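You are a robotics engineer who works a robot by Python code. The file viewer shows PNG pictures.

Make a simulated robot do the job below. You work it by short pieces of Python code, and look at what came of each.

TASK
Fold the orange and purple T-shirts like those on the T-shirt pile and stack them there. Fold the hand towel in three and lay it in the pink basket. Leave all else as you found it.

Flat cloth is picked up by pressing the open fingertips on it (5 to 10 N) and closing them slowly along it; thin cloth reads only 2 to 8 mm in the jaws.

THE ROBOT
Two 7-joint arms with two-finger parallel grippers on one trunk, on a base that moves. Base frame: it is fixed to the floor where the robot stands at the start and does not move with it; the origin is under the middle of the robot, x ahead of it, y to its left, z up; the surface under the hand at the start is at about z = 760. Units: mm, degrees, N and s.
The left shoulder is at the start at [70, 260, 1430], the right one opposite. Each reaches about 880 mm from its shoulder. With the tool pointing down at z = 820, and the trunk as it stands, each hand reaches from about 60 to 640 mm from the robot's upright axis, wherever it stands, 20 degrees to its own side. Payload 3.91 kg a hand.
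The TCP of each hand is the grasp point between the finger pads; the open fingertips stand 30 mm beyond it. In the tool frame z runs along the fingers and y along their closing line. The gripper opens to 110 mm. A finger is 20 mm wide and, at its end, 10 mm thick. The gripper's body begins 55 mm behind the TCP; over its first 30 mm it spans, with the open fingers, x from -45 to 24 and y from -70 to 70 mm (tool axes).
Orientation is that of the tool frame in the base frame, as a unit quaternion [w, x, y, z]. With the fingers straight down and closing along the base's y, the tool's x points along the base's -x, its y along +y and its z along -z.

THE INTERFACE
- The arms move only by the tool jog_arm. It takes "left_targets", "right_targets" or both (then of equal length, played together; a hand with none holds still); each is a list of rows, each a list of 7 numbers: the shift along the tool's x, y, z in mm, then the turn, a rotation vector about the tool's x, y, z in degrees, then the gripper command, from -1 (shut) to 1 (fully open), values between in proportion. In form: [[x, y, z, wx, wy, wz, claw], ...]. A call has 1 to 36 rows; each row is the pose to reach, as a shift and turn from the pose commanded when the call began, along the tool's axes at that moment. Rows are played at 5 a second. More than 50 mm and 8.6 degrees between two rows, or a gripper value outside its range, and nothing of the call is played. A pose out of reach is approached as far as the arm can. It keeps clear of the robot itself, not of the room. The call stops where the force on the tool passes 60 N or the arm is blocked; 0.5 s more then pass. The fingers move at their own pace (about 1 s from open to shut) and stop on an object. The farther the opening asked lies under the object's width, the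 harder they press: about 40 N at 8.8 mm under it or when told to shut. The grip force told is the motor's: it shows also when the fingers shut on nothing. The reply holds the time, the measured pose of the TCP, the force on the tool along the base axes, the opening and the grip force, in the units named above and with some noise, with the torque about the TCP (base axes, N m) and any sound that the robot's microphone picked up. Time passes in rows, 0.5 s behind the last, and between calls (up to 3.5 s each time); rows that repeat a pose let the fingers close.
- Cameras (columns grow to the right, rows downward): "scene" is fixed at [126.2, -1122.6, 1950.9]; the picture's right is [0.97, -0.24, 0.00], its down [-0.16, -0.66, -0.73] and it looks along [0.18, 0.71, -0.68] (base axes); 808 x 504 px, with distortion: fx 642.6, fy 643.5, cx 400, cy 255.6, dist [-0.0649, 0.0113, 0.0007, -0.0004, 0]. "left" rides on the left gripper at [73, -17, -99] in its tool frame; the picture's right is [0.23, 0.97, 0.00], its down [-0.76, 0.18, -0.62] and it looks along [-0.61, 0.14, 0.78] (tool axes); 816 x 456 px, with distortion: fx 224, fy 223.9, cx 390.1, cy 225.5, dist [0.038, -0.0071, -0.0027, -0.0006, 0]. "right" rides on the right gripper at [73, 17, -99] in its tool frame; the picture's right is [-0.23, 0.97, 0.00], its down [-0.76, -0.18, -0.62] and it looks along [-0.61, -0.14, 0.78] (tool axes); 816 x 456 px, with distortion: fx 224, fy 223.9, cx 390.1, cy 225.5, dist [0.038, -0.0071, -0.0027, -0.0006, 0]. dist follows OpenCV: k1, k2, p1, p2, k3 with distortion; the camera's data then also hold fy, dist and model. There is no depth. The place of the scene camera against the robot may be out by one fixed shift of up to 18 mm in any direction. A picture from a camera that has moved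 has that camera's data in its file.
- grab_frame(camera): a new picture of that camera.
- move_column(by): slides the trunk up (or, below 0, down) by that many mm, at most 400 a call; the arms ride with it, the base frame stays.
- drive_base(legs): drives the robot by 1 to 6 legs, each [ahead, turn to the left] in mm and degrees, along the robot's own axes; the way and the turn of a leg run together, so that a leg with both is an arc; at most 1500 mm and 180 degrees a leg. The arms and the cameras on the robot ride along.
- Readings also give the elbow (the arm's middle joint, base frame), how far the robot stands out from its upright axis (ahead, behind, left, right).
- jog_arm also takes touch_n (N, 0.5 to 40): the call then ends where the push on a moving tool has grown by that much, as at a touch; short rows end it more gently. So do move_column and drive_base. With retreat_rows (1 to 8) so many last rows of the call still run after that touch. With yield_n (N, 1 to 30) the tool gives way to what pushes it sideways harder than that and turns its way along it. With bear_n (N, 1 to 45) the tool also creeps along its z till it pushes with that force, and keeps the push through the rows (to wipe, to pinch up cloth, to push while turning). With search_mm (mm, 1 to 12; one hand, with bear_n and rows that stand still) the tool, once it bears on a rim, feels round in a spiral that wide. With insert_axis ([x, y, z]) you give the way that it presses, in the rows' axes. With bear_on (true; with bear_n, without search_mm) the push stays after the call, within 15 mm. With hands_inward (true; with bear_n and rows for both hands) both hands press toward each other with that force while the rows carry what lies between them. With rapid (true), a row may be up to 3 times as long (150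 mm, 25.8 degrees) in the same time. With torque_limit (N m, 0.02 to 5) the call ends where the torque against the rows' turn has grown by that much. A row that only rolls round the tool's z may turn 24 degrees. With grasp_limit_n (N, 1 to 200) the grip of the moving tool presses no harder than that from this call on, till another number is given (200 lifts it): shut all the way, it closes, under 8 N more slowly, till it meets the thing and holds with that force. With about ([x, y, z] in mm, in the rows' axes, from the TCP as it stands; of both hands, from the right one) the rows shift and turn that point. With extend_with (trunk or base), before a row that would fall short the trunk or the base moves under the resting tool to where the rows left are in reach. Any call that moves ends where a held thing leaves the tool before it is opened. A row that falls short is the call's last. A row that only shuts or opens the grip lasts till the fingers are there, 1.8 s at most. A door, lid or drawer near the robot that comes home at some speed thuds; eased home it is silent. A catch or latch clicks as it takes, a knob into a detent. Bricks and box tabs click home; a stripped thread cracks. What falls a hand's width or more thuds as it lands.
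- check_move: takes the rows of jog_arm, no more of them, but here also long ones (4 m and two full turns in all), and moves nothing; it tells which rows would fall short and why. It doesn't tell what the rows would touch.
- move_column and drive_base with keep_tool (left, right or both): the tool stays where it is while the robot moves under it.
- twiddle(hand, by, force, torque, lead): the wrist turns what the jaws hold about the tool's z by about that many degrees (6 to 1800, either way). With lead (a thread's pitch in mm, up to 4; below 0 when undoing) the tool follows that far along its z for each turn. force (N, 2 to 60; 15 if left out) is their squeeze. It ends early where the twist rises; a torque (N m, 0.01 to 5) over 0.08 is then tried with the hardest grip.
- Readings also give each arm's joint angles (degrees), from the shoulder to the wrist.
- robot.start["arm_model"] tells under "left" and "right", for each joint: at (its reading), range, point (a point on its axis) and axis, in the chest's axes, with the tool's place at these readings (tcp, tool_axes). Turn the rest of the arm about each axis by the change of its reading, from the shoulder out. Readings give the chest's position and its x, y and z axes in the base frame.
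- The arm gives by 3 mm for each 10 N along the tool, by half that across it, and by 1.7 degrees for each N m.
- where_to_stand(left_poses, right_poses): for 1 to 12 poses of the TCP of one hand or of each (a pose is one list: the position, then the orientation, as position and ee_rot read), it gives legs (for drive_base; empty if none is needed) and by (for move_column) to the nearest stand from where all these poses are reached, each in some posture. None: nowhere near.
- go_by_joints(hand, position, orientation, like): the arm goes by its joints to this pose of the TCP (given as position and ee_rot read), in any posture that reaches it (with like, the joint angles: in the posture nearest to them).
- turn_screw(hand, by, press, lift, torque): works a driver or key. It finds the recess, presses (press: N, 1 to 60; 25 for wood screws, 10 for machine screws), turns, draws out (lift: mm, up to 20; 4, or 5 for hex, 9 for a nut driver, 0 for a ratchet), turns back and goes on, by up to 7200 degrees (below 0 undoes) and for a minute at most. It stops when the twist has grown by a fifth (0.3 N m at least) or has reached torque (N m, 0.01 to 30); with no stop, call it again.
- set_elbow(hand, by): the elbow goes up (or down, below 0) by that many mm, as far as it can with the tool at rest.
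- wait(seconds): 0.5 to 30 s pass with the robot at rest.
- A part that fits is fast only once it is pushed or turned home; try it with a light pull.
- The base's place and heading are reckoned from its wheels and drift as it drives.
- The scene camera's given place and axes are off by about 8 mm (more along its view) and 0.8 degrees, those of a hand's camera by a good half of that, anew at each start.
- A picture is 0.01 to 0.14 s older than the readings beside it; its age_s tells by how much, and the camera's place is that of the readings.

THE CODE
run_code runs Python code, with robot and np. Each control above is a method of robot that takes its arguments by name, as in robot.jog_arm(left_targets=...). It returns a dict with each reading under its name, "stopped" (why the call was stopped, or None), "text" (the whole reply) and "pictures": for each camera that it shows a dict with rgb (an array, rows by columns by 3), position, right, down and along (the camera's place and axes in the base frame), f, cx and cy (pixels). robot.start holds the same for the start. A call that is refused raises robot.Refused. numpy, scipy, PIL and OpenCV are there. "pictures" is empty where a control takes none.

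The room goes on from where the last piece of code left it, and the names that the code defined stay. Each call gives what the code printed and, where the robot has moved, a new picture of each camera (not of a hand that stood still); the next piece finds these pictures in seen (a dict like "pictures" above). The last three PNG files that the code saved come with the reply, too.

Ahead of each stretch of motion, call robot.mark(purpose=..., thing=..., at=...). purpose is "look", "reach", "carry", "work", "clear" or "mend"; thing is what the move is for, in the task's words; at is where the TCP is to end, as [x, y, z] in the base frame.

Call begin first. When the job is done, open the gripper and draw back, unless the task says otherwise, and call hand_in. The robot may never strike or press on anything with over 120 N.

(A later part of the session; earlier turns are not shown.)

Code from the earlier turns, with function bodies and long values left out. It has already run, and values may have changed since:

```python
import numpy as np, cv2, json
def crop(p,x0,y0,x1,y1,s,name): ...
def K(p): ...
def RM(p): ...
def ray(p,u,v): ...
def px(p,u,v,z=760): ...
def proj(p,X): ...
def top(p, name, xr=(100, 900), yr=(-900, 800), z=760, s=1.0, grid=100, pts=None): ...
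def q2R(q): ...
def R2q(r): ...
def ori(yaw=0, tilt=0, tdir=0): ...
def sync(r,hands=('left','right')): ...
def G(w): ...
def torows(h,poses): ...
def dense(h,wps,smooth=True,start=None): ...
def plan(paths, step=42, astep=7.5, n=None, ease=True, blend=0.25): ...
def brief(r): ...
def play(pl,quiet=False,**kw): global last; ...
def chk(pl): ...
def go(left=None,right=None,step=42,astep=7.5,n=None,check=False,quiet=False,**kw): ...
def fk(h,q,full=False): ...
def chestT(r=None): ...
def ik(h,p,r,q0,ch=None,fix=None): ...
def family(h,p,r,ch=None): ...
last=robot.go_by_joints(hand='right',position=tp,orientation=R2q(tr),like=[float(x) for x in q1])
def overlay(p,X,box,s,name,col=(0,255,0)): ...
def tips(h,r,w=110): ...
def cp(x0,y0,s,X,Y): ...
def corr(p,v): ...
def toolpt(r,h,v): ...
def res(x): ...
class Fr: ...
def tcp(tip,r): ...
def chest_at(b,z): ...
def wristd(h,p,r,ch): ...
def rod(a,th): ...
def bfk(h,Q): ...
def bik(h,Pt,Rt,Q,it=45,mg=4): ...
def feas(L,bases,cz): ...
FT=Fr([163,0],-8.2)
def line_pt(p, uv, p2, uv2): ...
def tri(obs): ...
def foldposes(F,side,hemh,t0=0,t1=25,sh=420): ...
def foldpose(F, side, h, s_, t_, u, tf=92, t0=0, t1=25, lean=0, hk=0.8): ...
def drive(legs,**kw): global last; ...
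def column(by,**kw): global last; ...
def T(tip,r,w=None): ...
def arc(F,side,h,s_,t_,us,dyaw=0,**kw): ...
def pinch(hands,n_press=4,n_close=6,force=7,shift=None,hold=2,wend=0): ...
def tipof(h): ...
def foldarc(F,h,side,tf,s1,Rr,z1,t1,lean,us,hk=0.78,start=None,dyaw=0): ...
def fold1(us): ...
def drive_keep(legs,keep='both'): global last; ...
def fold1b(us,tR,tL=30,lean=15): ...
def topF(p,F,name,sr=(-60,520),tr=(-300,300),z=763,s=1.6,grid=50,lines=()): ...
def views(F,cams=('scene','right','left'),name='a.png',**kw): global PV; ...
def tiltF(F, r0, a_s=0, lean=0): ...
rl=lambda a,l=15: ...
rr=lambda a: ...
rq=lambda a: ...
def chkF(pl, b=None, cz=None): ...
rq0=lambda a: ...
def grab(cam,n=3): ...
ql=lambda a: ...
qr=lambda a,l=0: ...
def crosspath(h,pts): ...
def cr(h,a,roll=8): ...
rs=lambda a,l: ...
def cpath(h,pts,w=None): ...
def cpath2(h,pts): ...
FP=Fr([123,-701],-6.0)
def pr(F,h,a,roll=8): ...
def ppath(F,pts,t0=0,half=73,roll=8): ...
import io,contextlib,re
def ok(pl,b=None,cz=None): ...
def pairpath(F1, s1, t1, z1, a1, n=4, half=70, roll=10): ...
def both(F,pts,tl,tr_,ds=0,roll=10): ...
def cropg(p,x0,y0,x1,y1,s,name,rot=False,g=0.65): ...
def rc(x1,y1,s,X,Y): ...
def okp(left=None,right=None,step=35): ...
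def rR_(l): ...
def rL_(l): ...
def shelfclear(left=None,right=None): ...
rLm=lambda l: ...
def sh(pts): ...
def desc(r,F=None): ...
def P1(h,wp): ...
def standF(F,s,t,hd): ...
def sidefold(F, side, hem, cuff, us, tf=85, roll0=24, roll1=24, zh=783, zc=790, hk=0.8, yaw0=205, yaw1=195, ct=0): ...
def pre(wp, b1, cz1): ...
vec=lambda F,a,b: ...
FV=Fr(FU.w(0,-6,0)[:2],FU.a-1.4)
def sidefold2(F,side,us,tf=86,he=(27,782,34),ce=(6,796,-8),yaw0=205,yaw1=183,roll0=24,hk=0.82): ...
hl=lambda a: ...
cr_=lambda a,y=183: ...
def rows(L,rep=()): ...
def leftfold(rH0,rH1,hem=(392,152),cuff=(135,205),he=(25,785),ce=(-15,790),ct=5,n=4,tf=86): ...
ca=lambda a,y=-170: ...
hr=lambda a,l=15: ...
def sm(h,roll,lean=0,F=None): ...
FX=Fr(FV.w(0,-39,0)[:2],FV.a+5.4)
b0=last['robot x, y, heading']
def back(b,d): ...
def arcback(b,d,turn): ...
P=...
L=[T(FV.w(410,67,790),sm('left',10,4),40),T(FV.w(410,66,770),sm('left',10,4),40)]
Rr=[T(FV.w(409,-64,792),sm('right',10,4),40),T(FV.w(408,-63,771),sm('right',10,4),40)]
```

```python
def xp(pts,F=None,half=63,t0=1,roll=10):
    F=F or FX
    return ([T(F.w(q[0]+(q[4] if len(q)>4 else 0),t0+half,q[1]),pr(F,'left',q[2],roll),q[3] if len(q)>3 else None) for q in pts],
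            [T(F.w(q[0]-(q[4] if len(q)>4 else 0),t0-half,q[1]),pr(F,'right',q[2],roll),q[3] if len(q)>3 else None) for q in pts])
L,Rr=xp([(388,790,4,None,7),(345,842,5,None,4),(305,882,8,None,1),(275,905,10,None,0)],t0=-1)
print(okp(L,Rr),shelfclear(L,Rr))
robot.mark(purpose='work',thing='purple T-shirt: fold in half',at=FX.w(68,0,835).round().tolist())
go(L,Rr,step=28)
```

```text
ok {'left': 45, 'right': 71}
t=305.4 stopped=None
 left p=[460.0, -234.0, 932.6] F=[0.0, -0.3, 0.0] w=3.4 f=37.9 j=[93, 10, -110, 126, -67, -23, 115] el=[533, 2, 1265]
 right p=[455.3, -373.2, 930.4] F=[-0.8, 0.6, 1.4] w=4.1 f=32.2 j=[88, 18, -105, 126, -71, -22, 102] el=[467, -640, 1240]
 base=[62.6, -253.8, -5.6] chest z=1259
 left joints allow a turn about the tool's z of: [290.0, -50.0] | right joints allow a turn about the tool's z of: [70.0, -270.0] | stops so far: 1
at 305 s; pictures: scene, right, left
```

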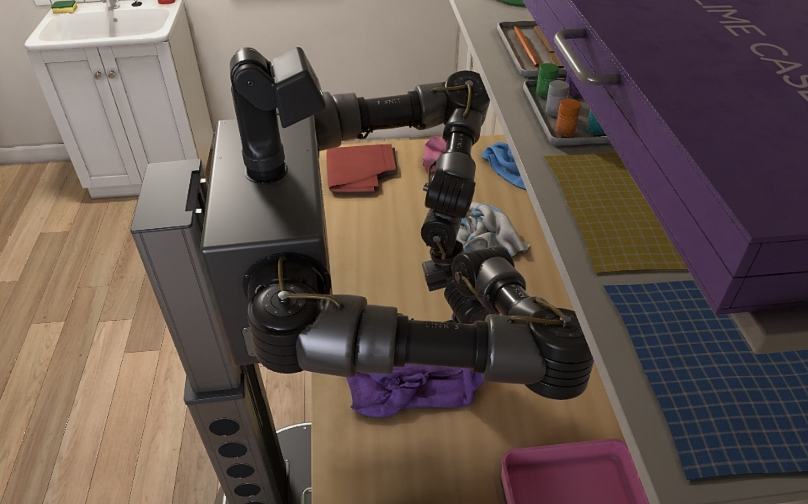

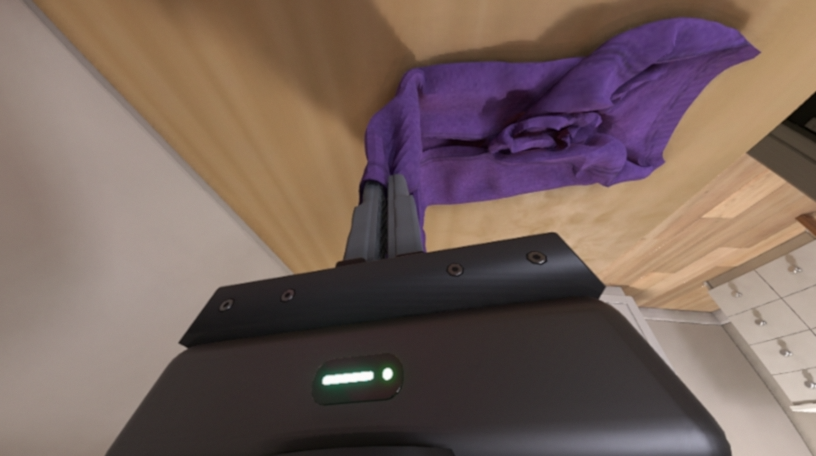

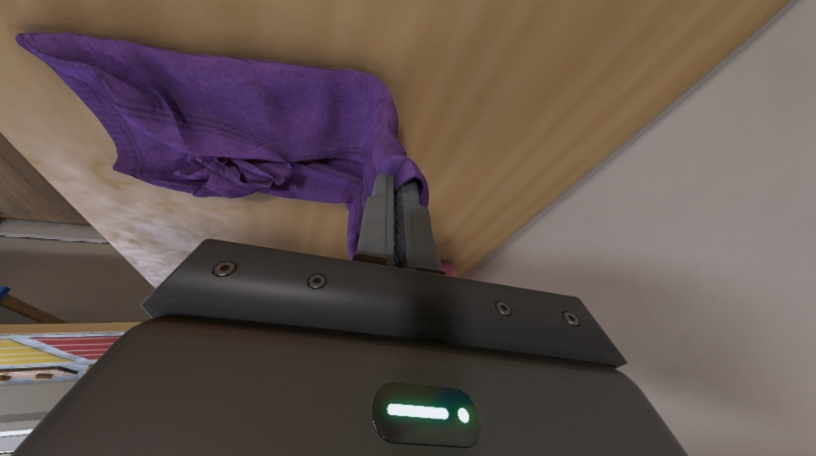

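```python
views(FX,cams=('scene','left','right'),name='b.png',sr=(-60,340),tr=(-170,170),s=1.9,z=766,lines=(-86,86))
```

```text
at 306 s; pictures: b.png
```

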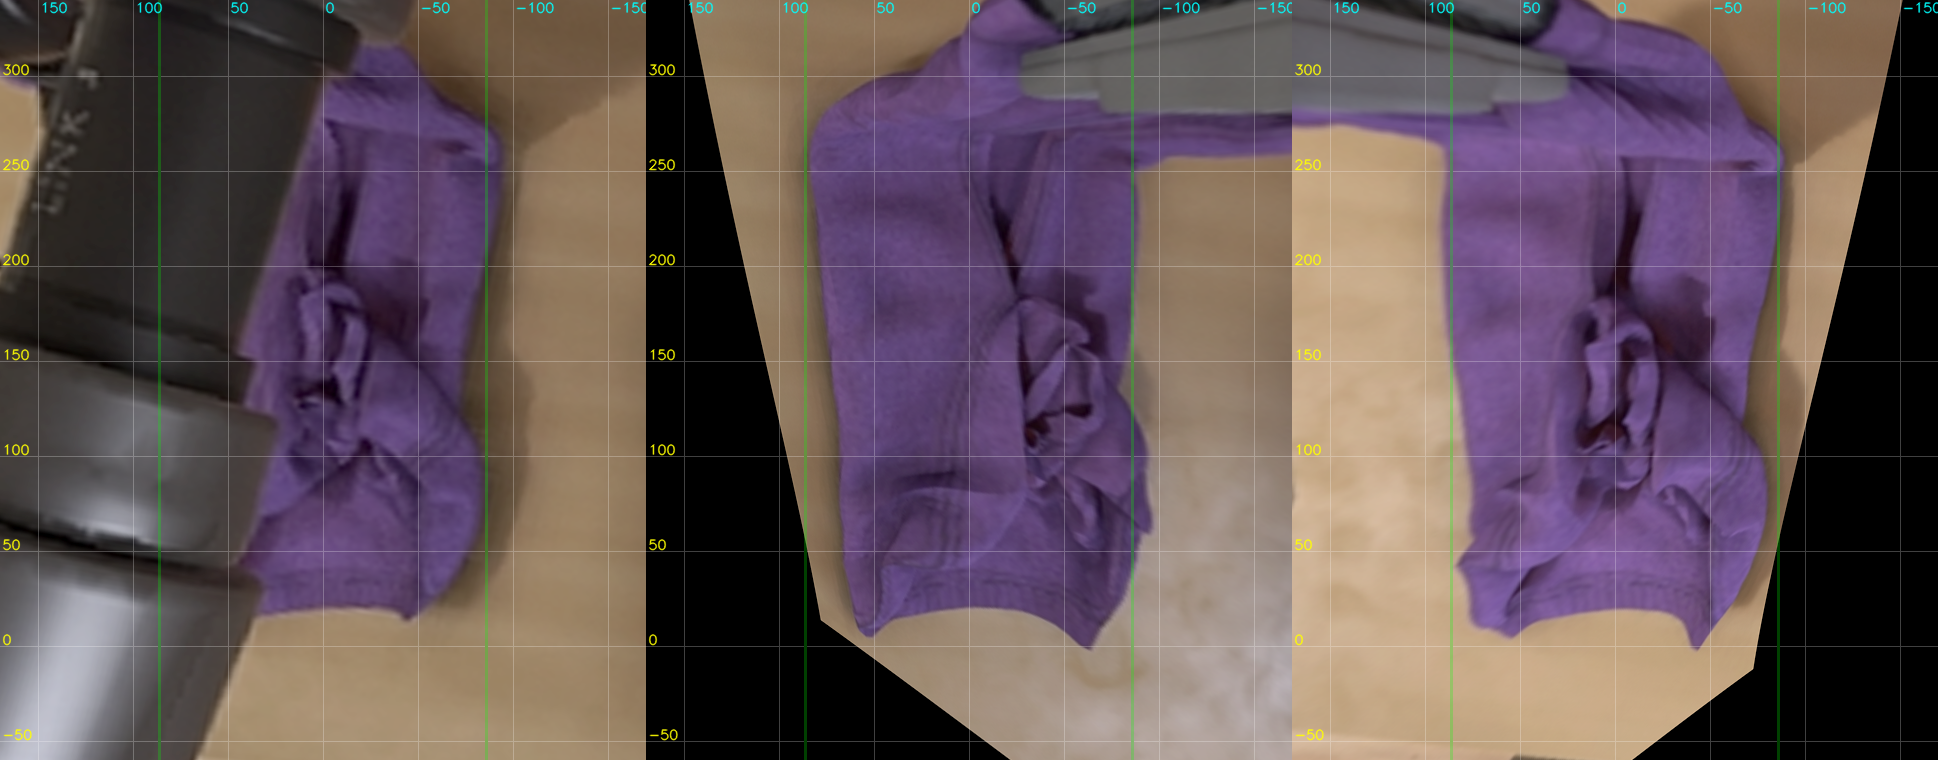

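```python
drive([[-100,0]])
print(FX.l(tipof('left')),FX.l(tipof('right')))
L,Rr=xp([(150,895,12),(118,866,15),(88,832,18),(68,806,19)],t0=2)
print(okp(L,Rr))
go(L,Rr,step=26)
views(FX,cams=('scene','left','right'),name='b.png',sr=(-60,340),tr=(-170,170),s=1.9,z=770,lines=(-86,86))
```

```text
t=307.2 stopped=None
 left p=[359.3, -225.1, 932.8] F=[-0.2, -0.2, -0.5] w=3.4 f=37.6 j=[93, 10, -110, 126, -67, -23, 115] el=[435, 13, 1267]
 right p=[355.5, -362.9, 930.1] F=[-0.5, 0.2, -0.4] w=4.1 f=32.2 j=[88, 18, -105, 126, -71, -22, 102] el=[366, -630, 1237]
 base=[-37.8, -243.2, -4.9] chest z=1259
 stops so far: 1
[172.52489322  70.17650395] [173.57065633 -57.19559508]
ok
t=309.2 stopped=None
 left p=[248.9, -225.9, 831.9] F=[0.7, -0.1, 0.5] w=3.2 f=37.2 j=[80, -18, -134, 131, -79, -51, 157] el=[386, -158, 1174]
 right p=[245.8, -364.1, 833.9] F=[-0.2, 0.3, 0.3] w=4.1 f=32.3 j=[80, -4, -134, 136, -72, -58, 136] el=[375, -495, 1172]
 base=[-37.5, -243.3, -4.9] chest z=1259
 left joints allow a turn about the tool's z of: [320.0, -10.0] | right joints allow a turn about the tool's z of: [40.0, -310.0] | stops so far: 1
at 309 s; pictures: scene, right, left, b.png
```

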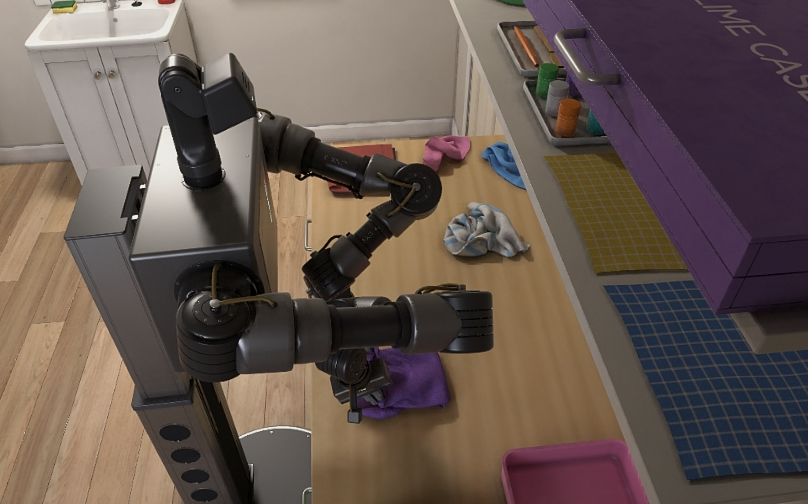

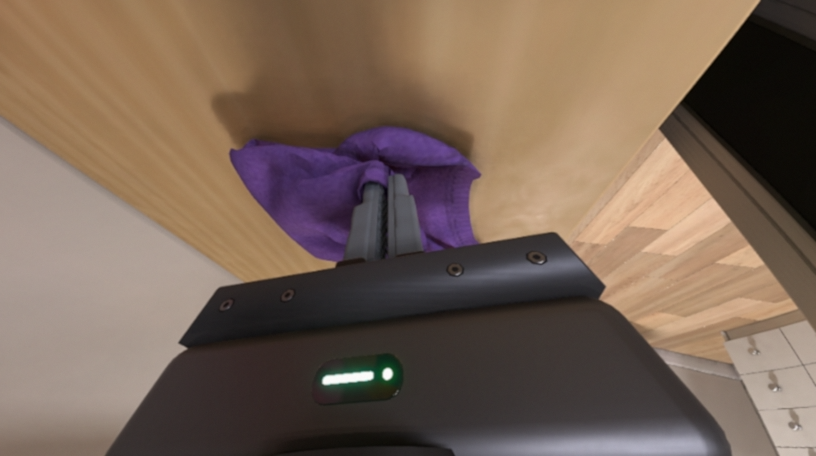

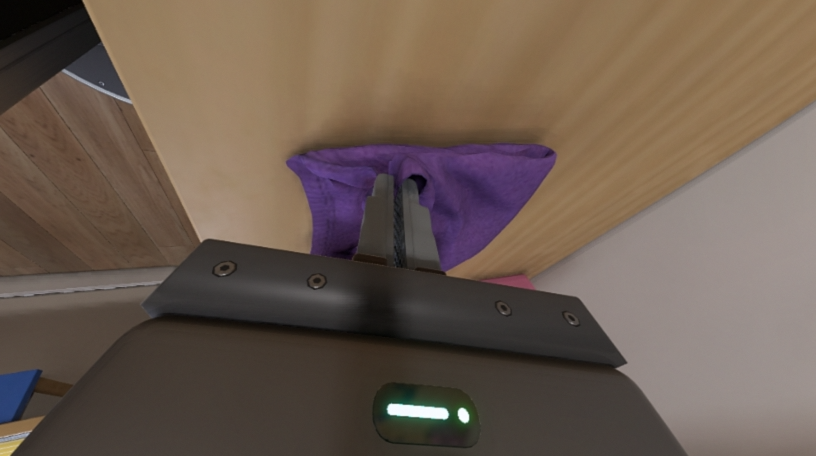

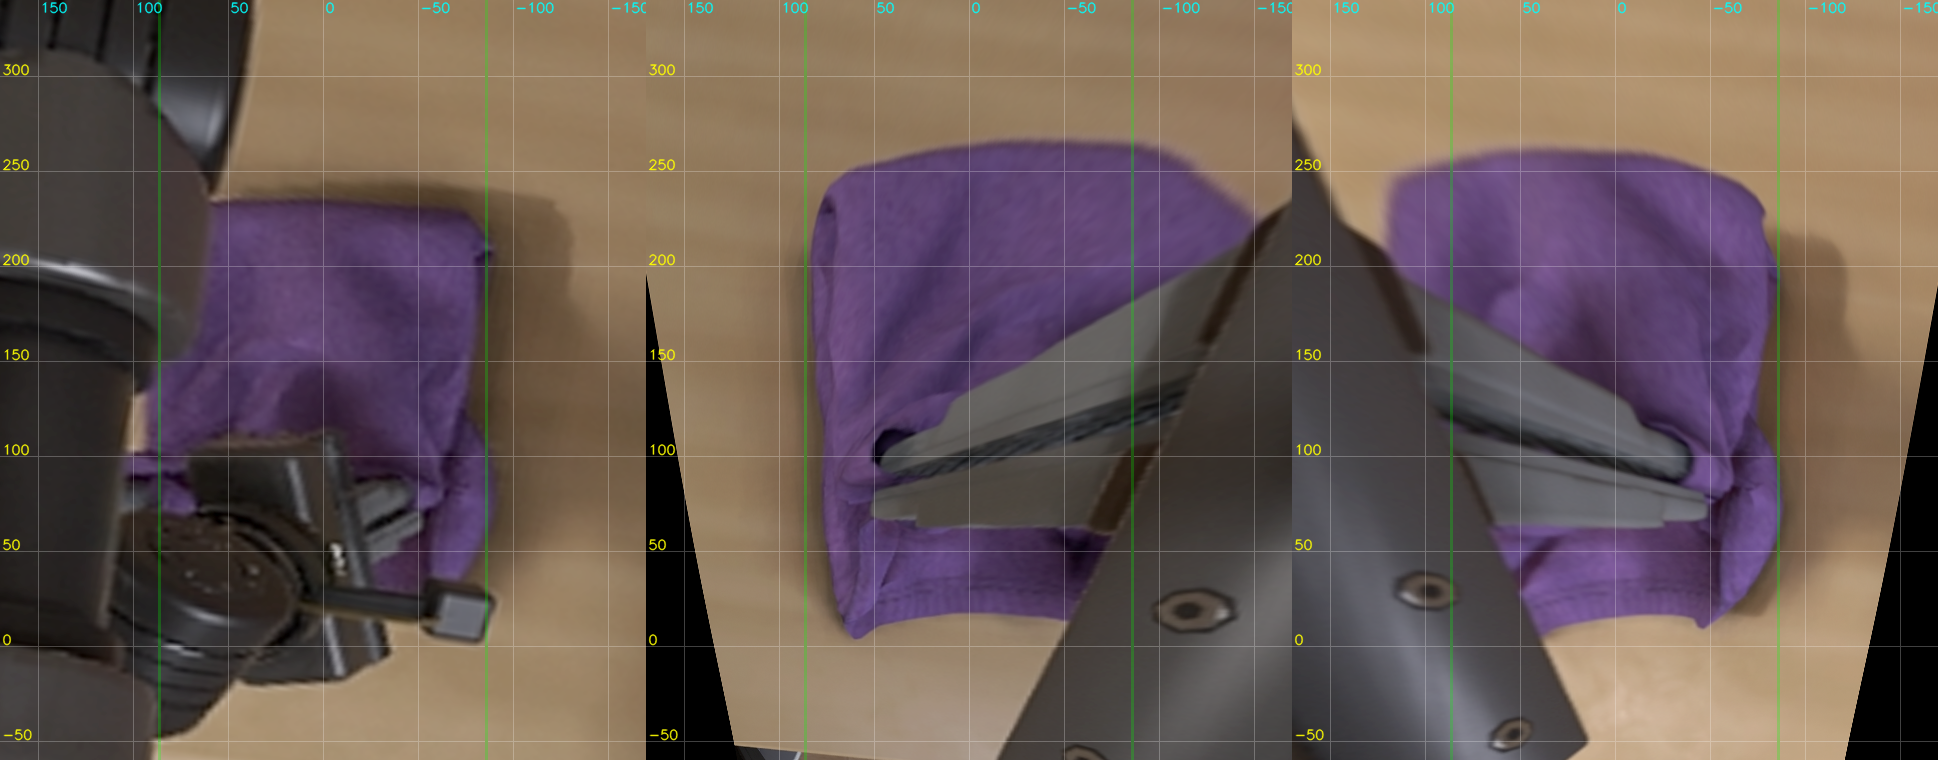

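```python
pts=[(64,798,17,0),(62,793,14,0),(61,793,11,30),(60,793,8,30),(59,793,6,30),(47,793,5,30),(35,794,4,30),(24,797,3,30),(20,815,2,30),(28,845,0,34)]
L,Rr=xp(pts,t0=2)
with contextlib.redirect_stdout(io.StringIO()): r=chk({'left':L,'right':Rr})
print(r['text'][:400])
```

```text
every row is in reach
at 309 s; pictures: scene
```

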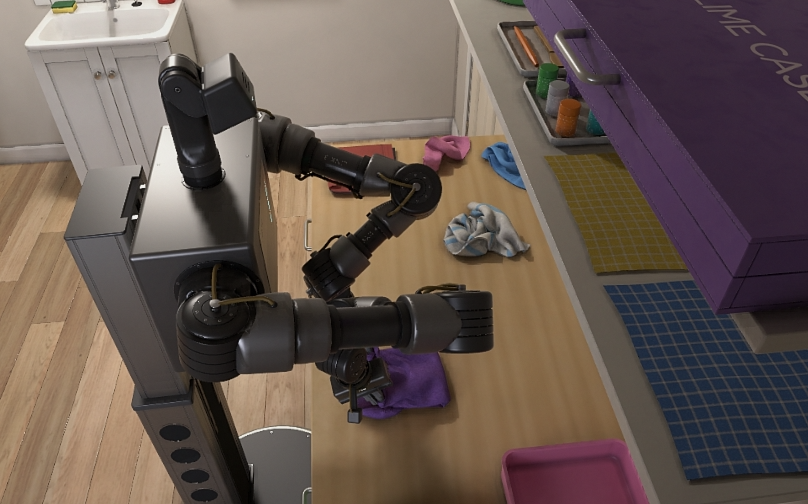

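```python
robot.mark(purpose='clear',thing='purple T-shirt hem',at=L[-1][0].round().tolist())
play({'left':L[:5],'right':Rr[:5]})
pL=grab('left'); pR=grab('right')
cropg(pL,270,110,570,280,4,'a.png',g=0.5); cropg(pR,210,110,510,280,4,'b.png',g=0.5)
```

```text
t=311.2 stopped=None
 left p=[248.2, -226.1, 822.0] F=[0.6, -0.7, -0.3] w=30.4 f=0.0 j=[78, -1, -125, 126, -63, -40, 126] el=[412, -61, 1164]
 right p=[243.4, -362.8, 822.6] F=[-0.2, -0.4, -1.7] w=29.9 f=0.2 j=[78, 10, -124, 130, -59, -42, 108] el=[365, -585, 1160]
 base=[-37.5, -243.3, -4.9] chest z=1259
 left joints allow a turn about the tool's z of: [300.0, -50.0] | right joints allow a turn about the tool's z of: [60.0, -280.0] | stops so far: 1
at 311 s; pictures: scene, right, left, a.png, b.png
```

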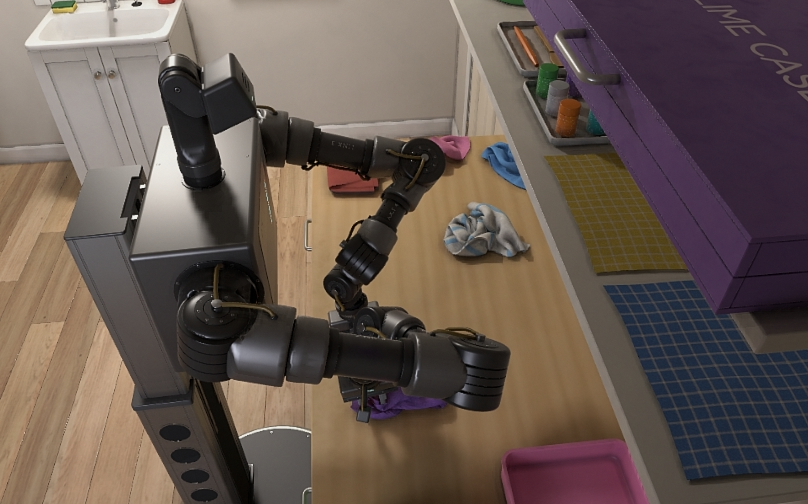

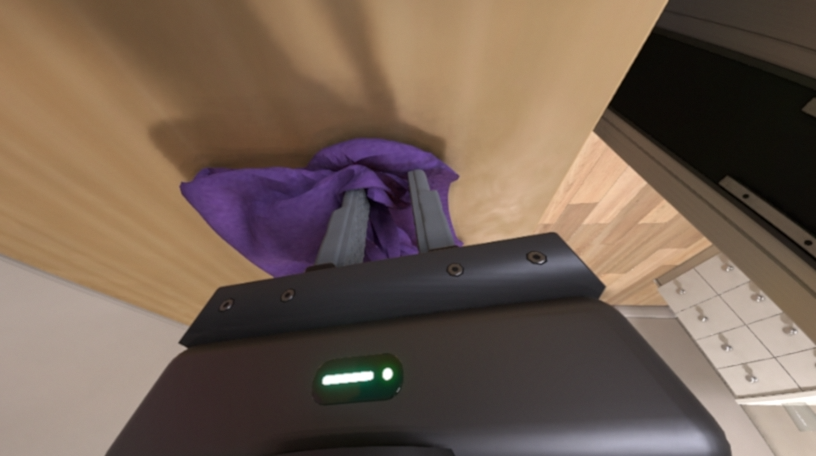

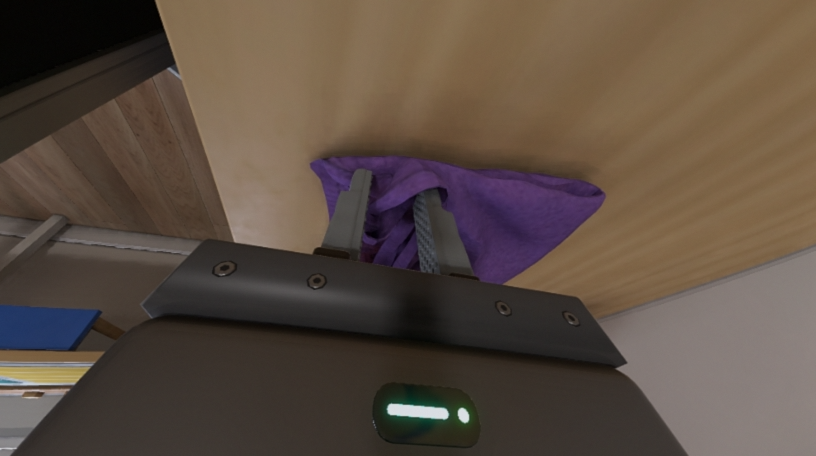

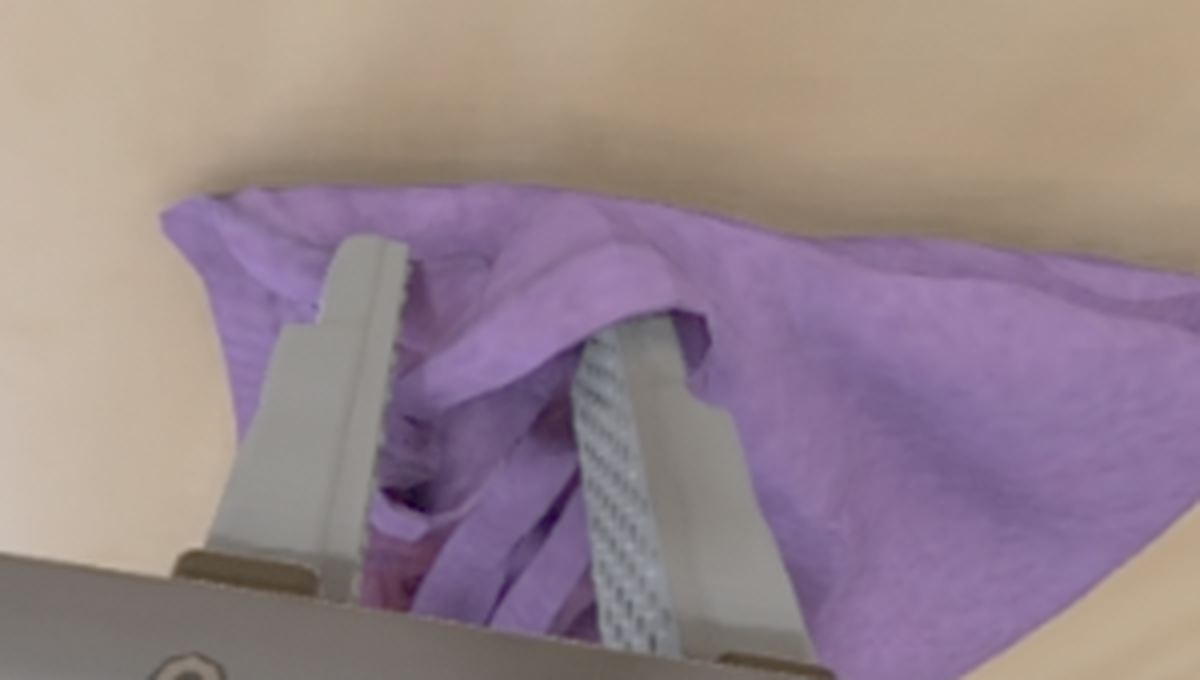

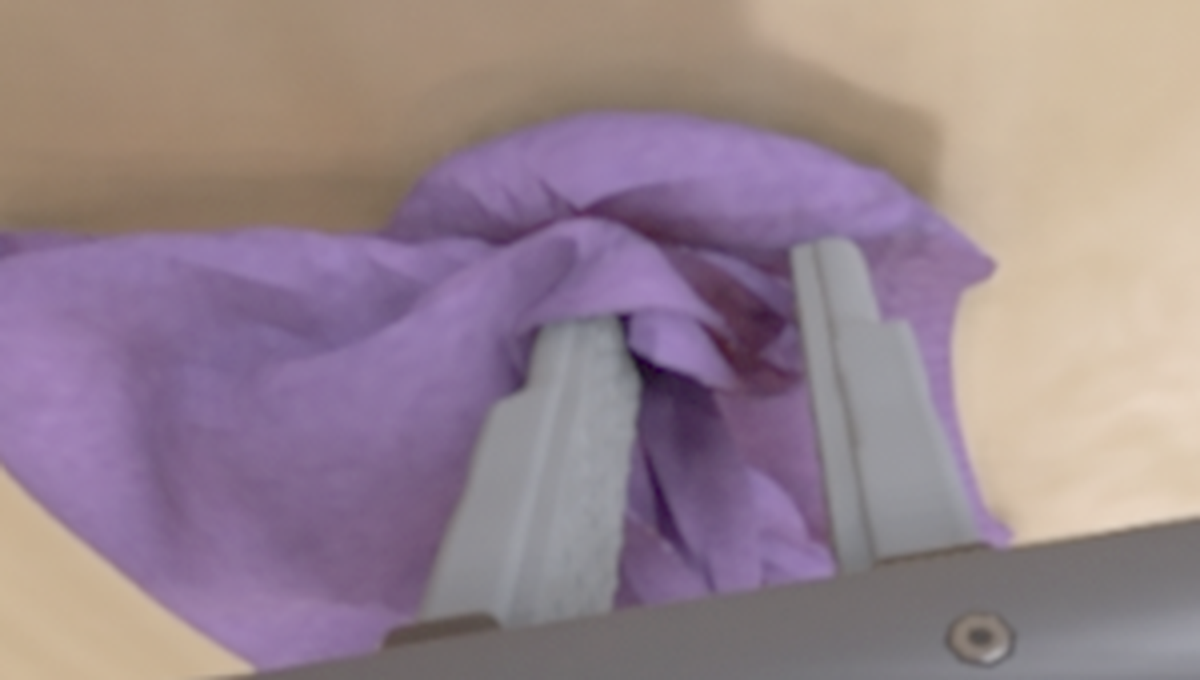

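```python
play({'left':L[5:],'right':Rr[5:]})
pL=grab('left'); pR=grab('right')
cropg(pL,270,60,670,280,3,'a.png',g=0.5); cropg(pR,110,60,510,280,3,'b.png',g=0.5)
views(FX,cams=('scene','left','right'),name='c.png',sr=(-60,340),tr=(-170,170),s=1.9,z=780,lines=(-86,86))
```

```text
t=312.9 stopped=None
 left p=[220.0, -225.4, 873.5] F=[0.1, 0.2, 0.3] w=34.1 f=0.0 j=[85, -3, -120, 135, -64, -32, 136] el=[419, -76, 1210]
 right p=[217.2, -360.4, 873.0] F=[-0.2, 0.1, 0.0] w=33.8 f=0.1 j=[84, 7, -122, 139, -62, -33, 120] el=[376, -569, 1206]
 base=[-37.5, -243.3, -4.9] chest z=1260
 left joints allow a turn about the tool's z of: [300.0, -30.0] | right joints allow a turn about the tool's z of: [50.0, -290.0] | stops so far: 1
at 313 s; pictures: scene, right, left, a.png, b.png, c.png
```

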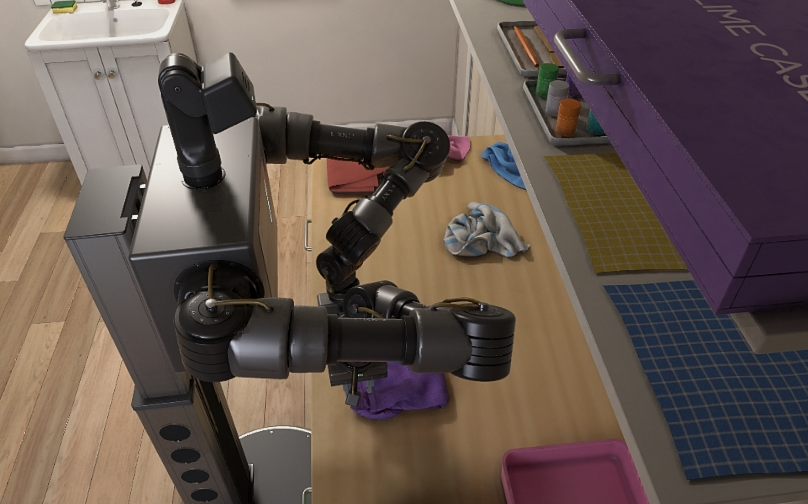

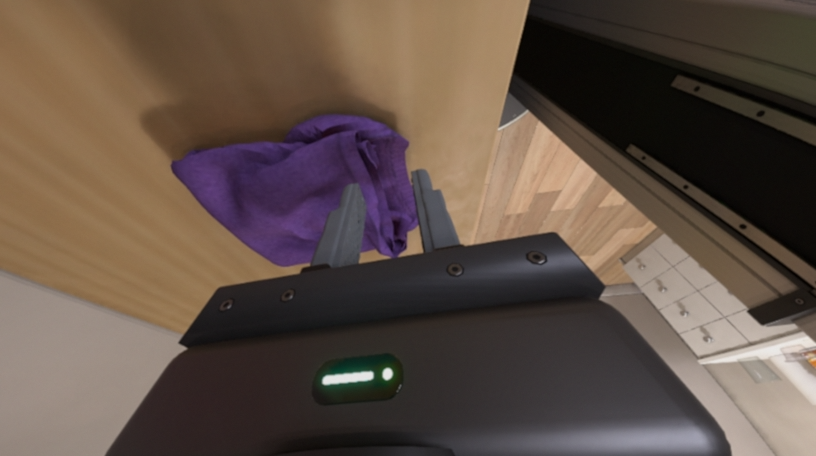

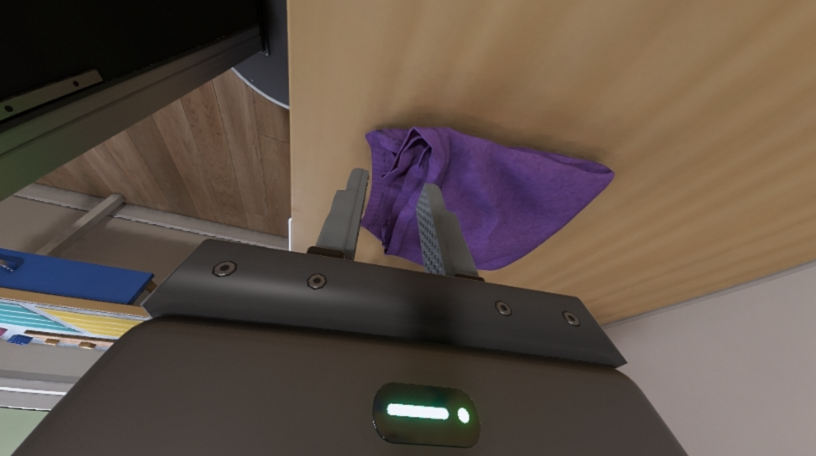

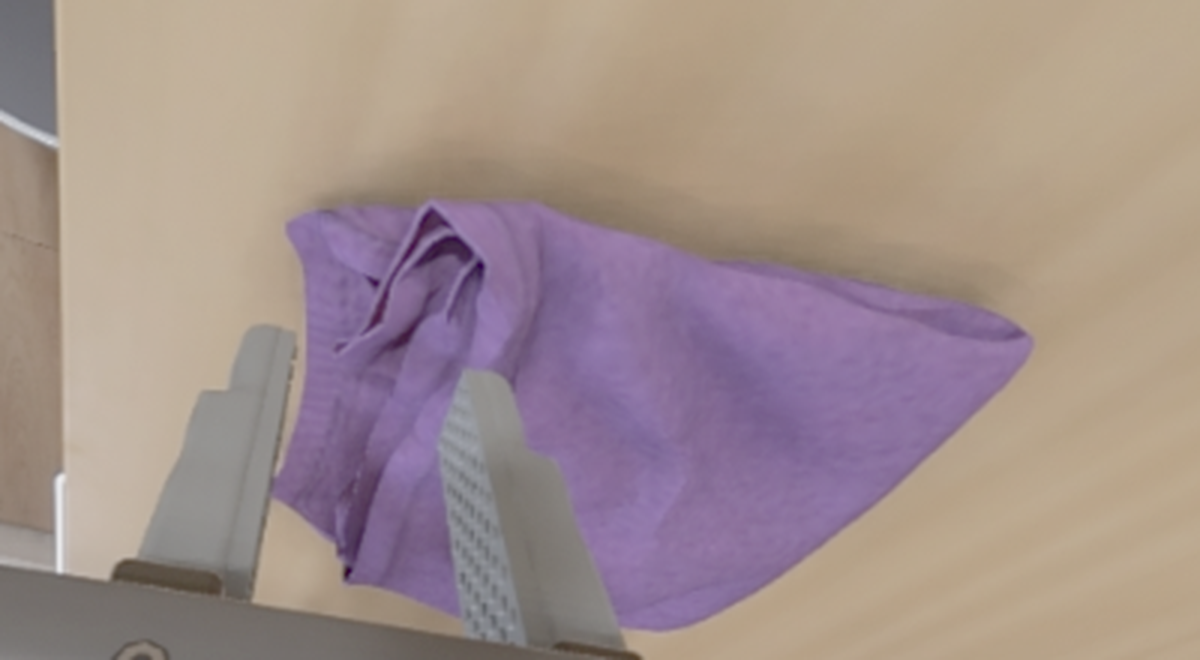

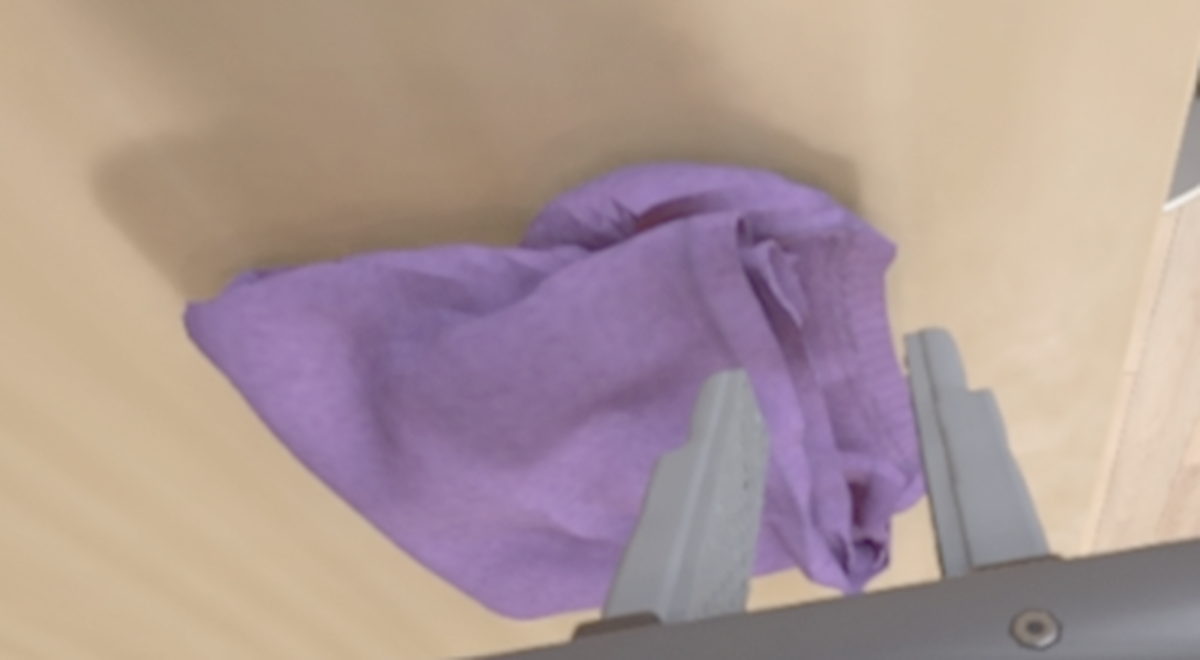

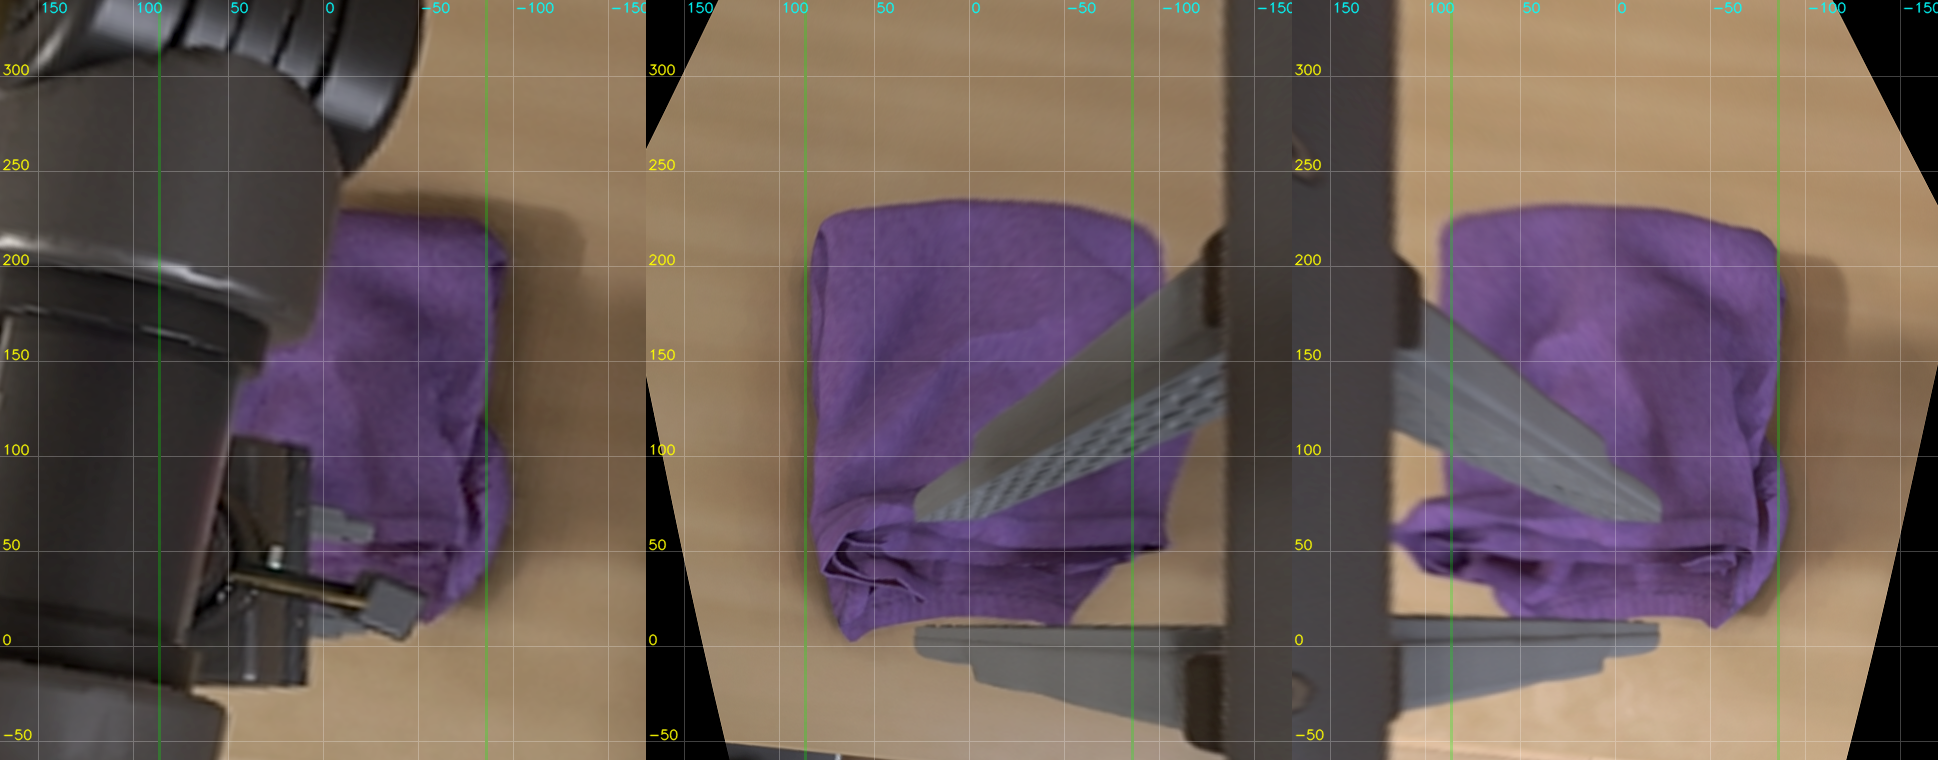

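```python
L,Rr=xp([(90,858,-2,40),(180,845,-5,44),(209,815,-6,44),(209,772,-6,44)],t0=0,half=64)
print(okp(L,Rr),shelfclear(L,Rr))
robot.mark(purpose='reach',thing='folded purple T-shirt',at=Rr[-1][0].round().tolist())
go(L[:3],Rr[:3],step=38,quiet=True)
views(FX,cams=('scene','left','right'),name='c.png',sr=(-20,300),tr=(-170,170),s=1.9,z=775,lines=(-86,86))
```

```text
ok {'left': 123, 'right': 107}
at 315 s; pictures: scene, right, left, c.png
```

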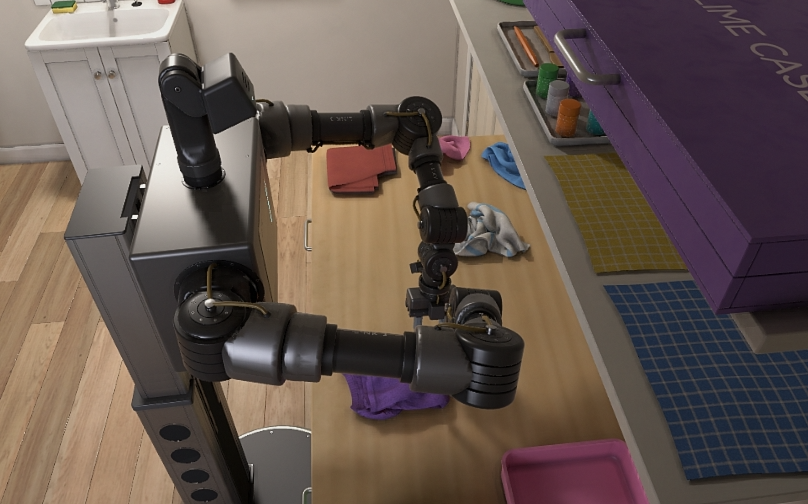

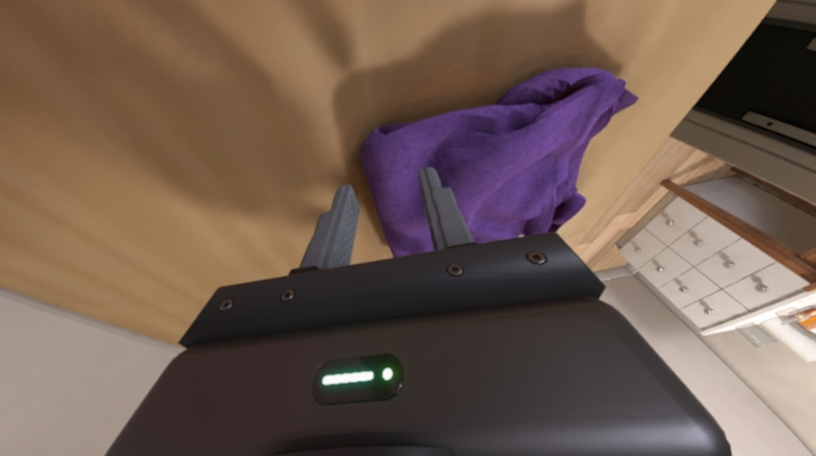

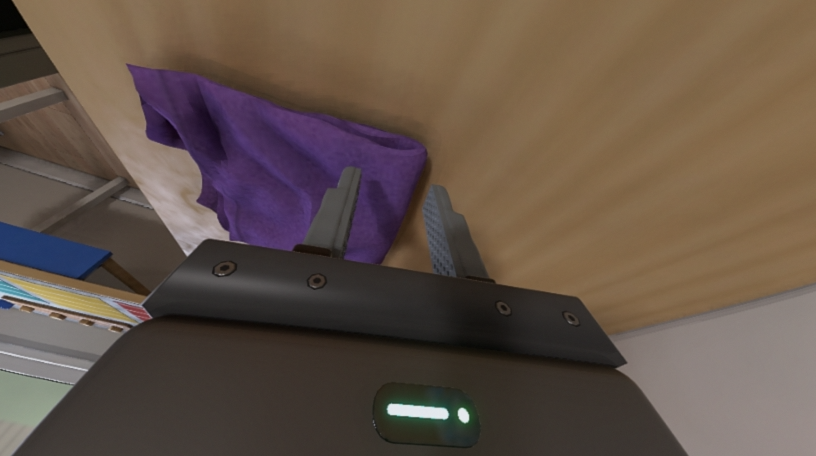

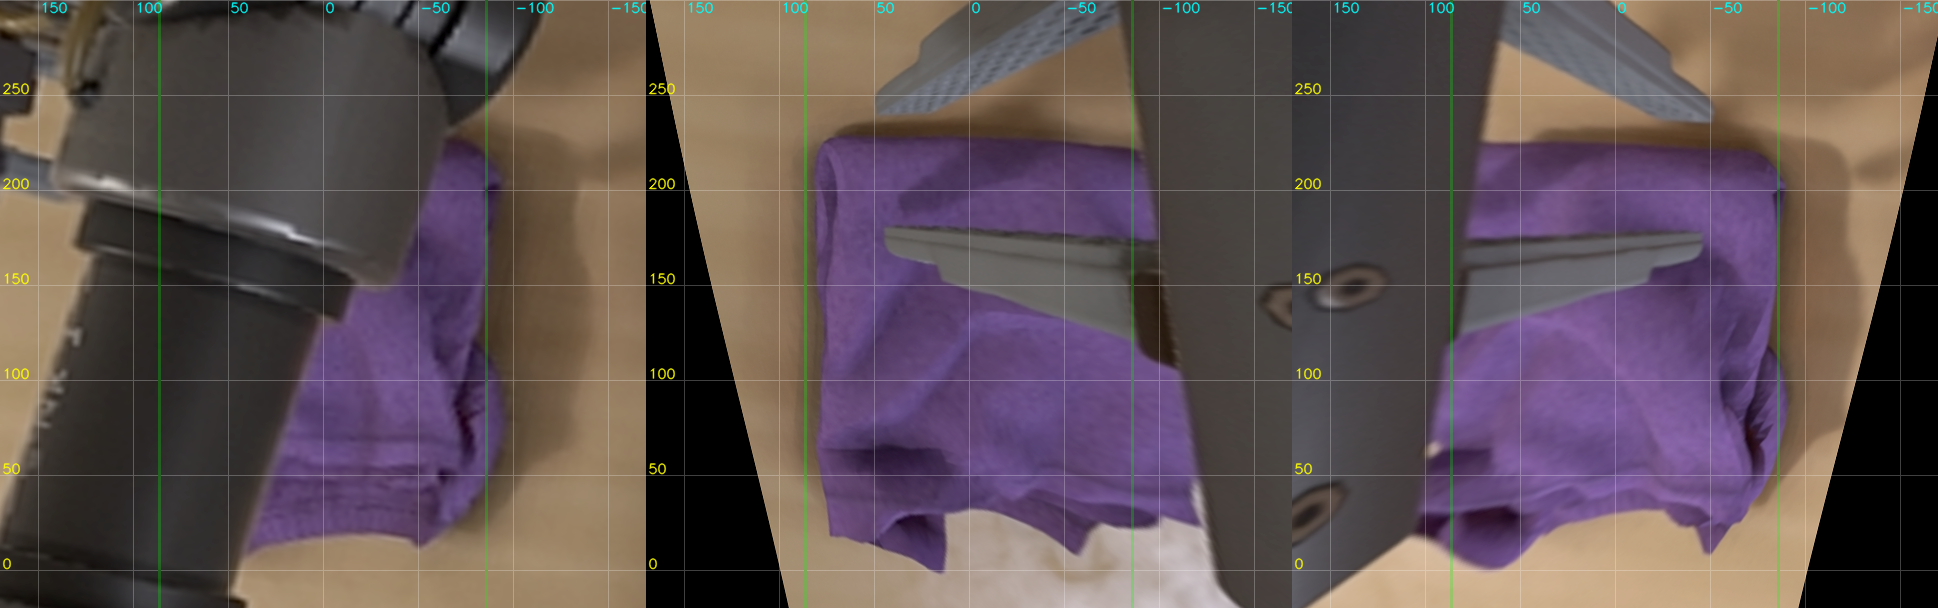

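```python
L,Rr=xp([(210,774,-6,44,3)],t0=-2,half=64)
go(L,Rr,step=18,quiet=True)
pinch(['left','right'],n_press=3,n_close=6,force=8,shift={'left':vec(FX,-13,0),'right':vec(FX,-13,0)})
print(FX.l(tipof('left')),FX.l(tipof('right')),tipof('left')[2],tipof('right')[2])
L,Rr=xp([(192,795,-4,None,2),(165,850,4,None,0),(140,910,16),(130,955,26)],t0=-2,half=64)
print(okp(L,Rr),shelfclear(L,Rr))
```

```text
t=319.0 stopped=None
 left p=[394.9, -236.3, 795.4] F=[1.5, -1.0, 7.5] w=6.9 f=28.3 j=[79, 10, -118, 95, -50, -6, 86] el=[425, 14, 1174]
 right p=[384.7, -369.5, 796.5] F=[1.6, 1.9, 8.7] w=7.1 f=27.0 j=[80, 14, -120, 96, -50, -4, 77] el=[362, -612, 1185]
 base=[-37.5, -243.3, -4.9] chest z=1259
 left joints allow a turn about the tool's z of: [270.0, -100.0] | right joints allow a turn about the tool's z of: [100.0, -260.0] | stops so far: 1
[200.30065305  60.27091931] [194.75547957 -62.78502305] 766.0176138070278 767.1176138070279
right hand would fall short: row 7 (row 7: joint 3, 4 at its end (1 is at the shoulder); short by 17.0 mm and 4.0 degrees; th {'left': 68, 'right': 43}
at 319 s; pictures: scene, right, left
```

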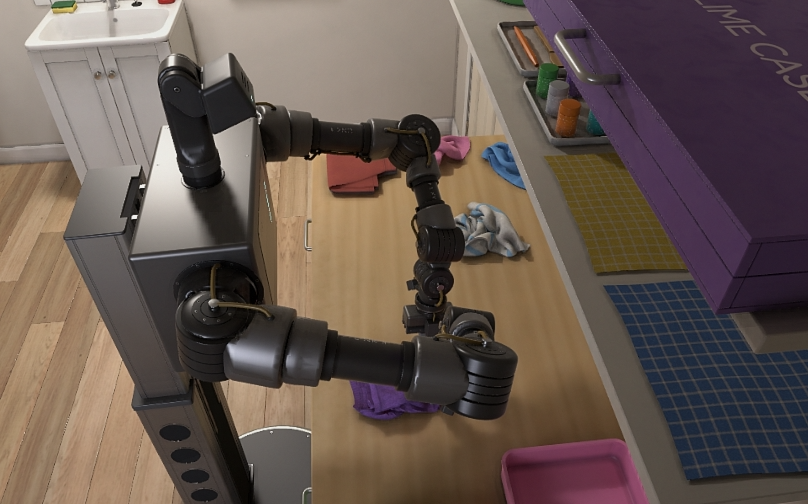

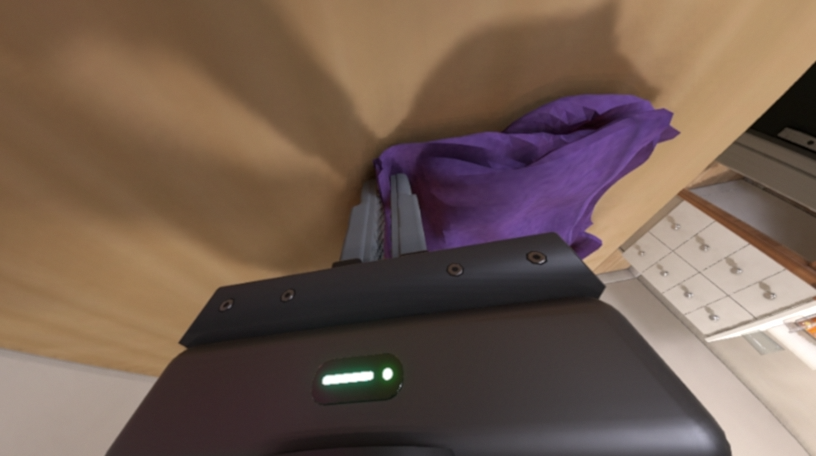

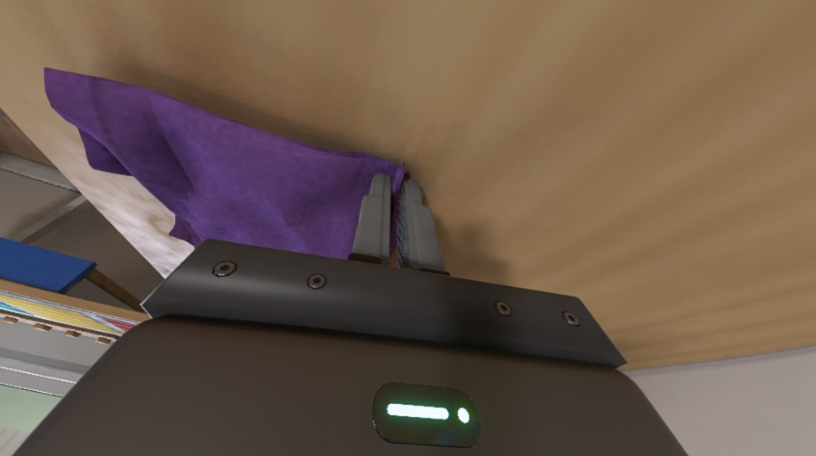

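```python
def elbows(left,right):
    pl=plan({'left':left,'right':right},60,12); c,A=chestT(); out={}
    for h,Lx in pl.items():
        q=np.array(last[h+'_joint angles'])
        for p,r,g in Lx: q,e=ik(h,p,r,q)
        E=fk(h,q,True)[2][3]@A.T+c; out[h]=(round(FT.l(E)[0]),round(E[2]))
    return out
for end in [(170,900,20),(190,900,30),(200,910,35),(185,880,30)]:
    L,Rr=xp([(192,795,-2,None,2),(178,845,end[2]*0.4,None,0),end],t0=-2,half=63)
    print(end,okp(L,Rr),elbows(L,Rr))
bP=(-176,-256,-45)
for cz in (1375,1400,1425):
    P=ppath(FP,[(215,1065,35),(208,1022,35),(176,992,35),(132,955,35),(92,918,32),(62,888,28),(38,862,22),(24,845,16),(-26,850,8)],0,63,10)
    print(cz,ok(P,bP,cz))
```

```text
(170, 900, 20) ok {'left': (269, 1288), 'right': (294, 1285)}
(190, 900, 30) ok {'left': (266, 1285), 'right': (295, 1280)}
(200, 910, 35) ok {'left': (260, 1292), 'right': (293, 1289)}
(185, 880, 30) ok {'left': (266, 1263), 'right': (296, 1257)}
1375 ok
1400 ok
1425 ok
at 319 s; pictures: scene
```

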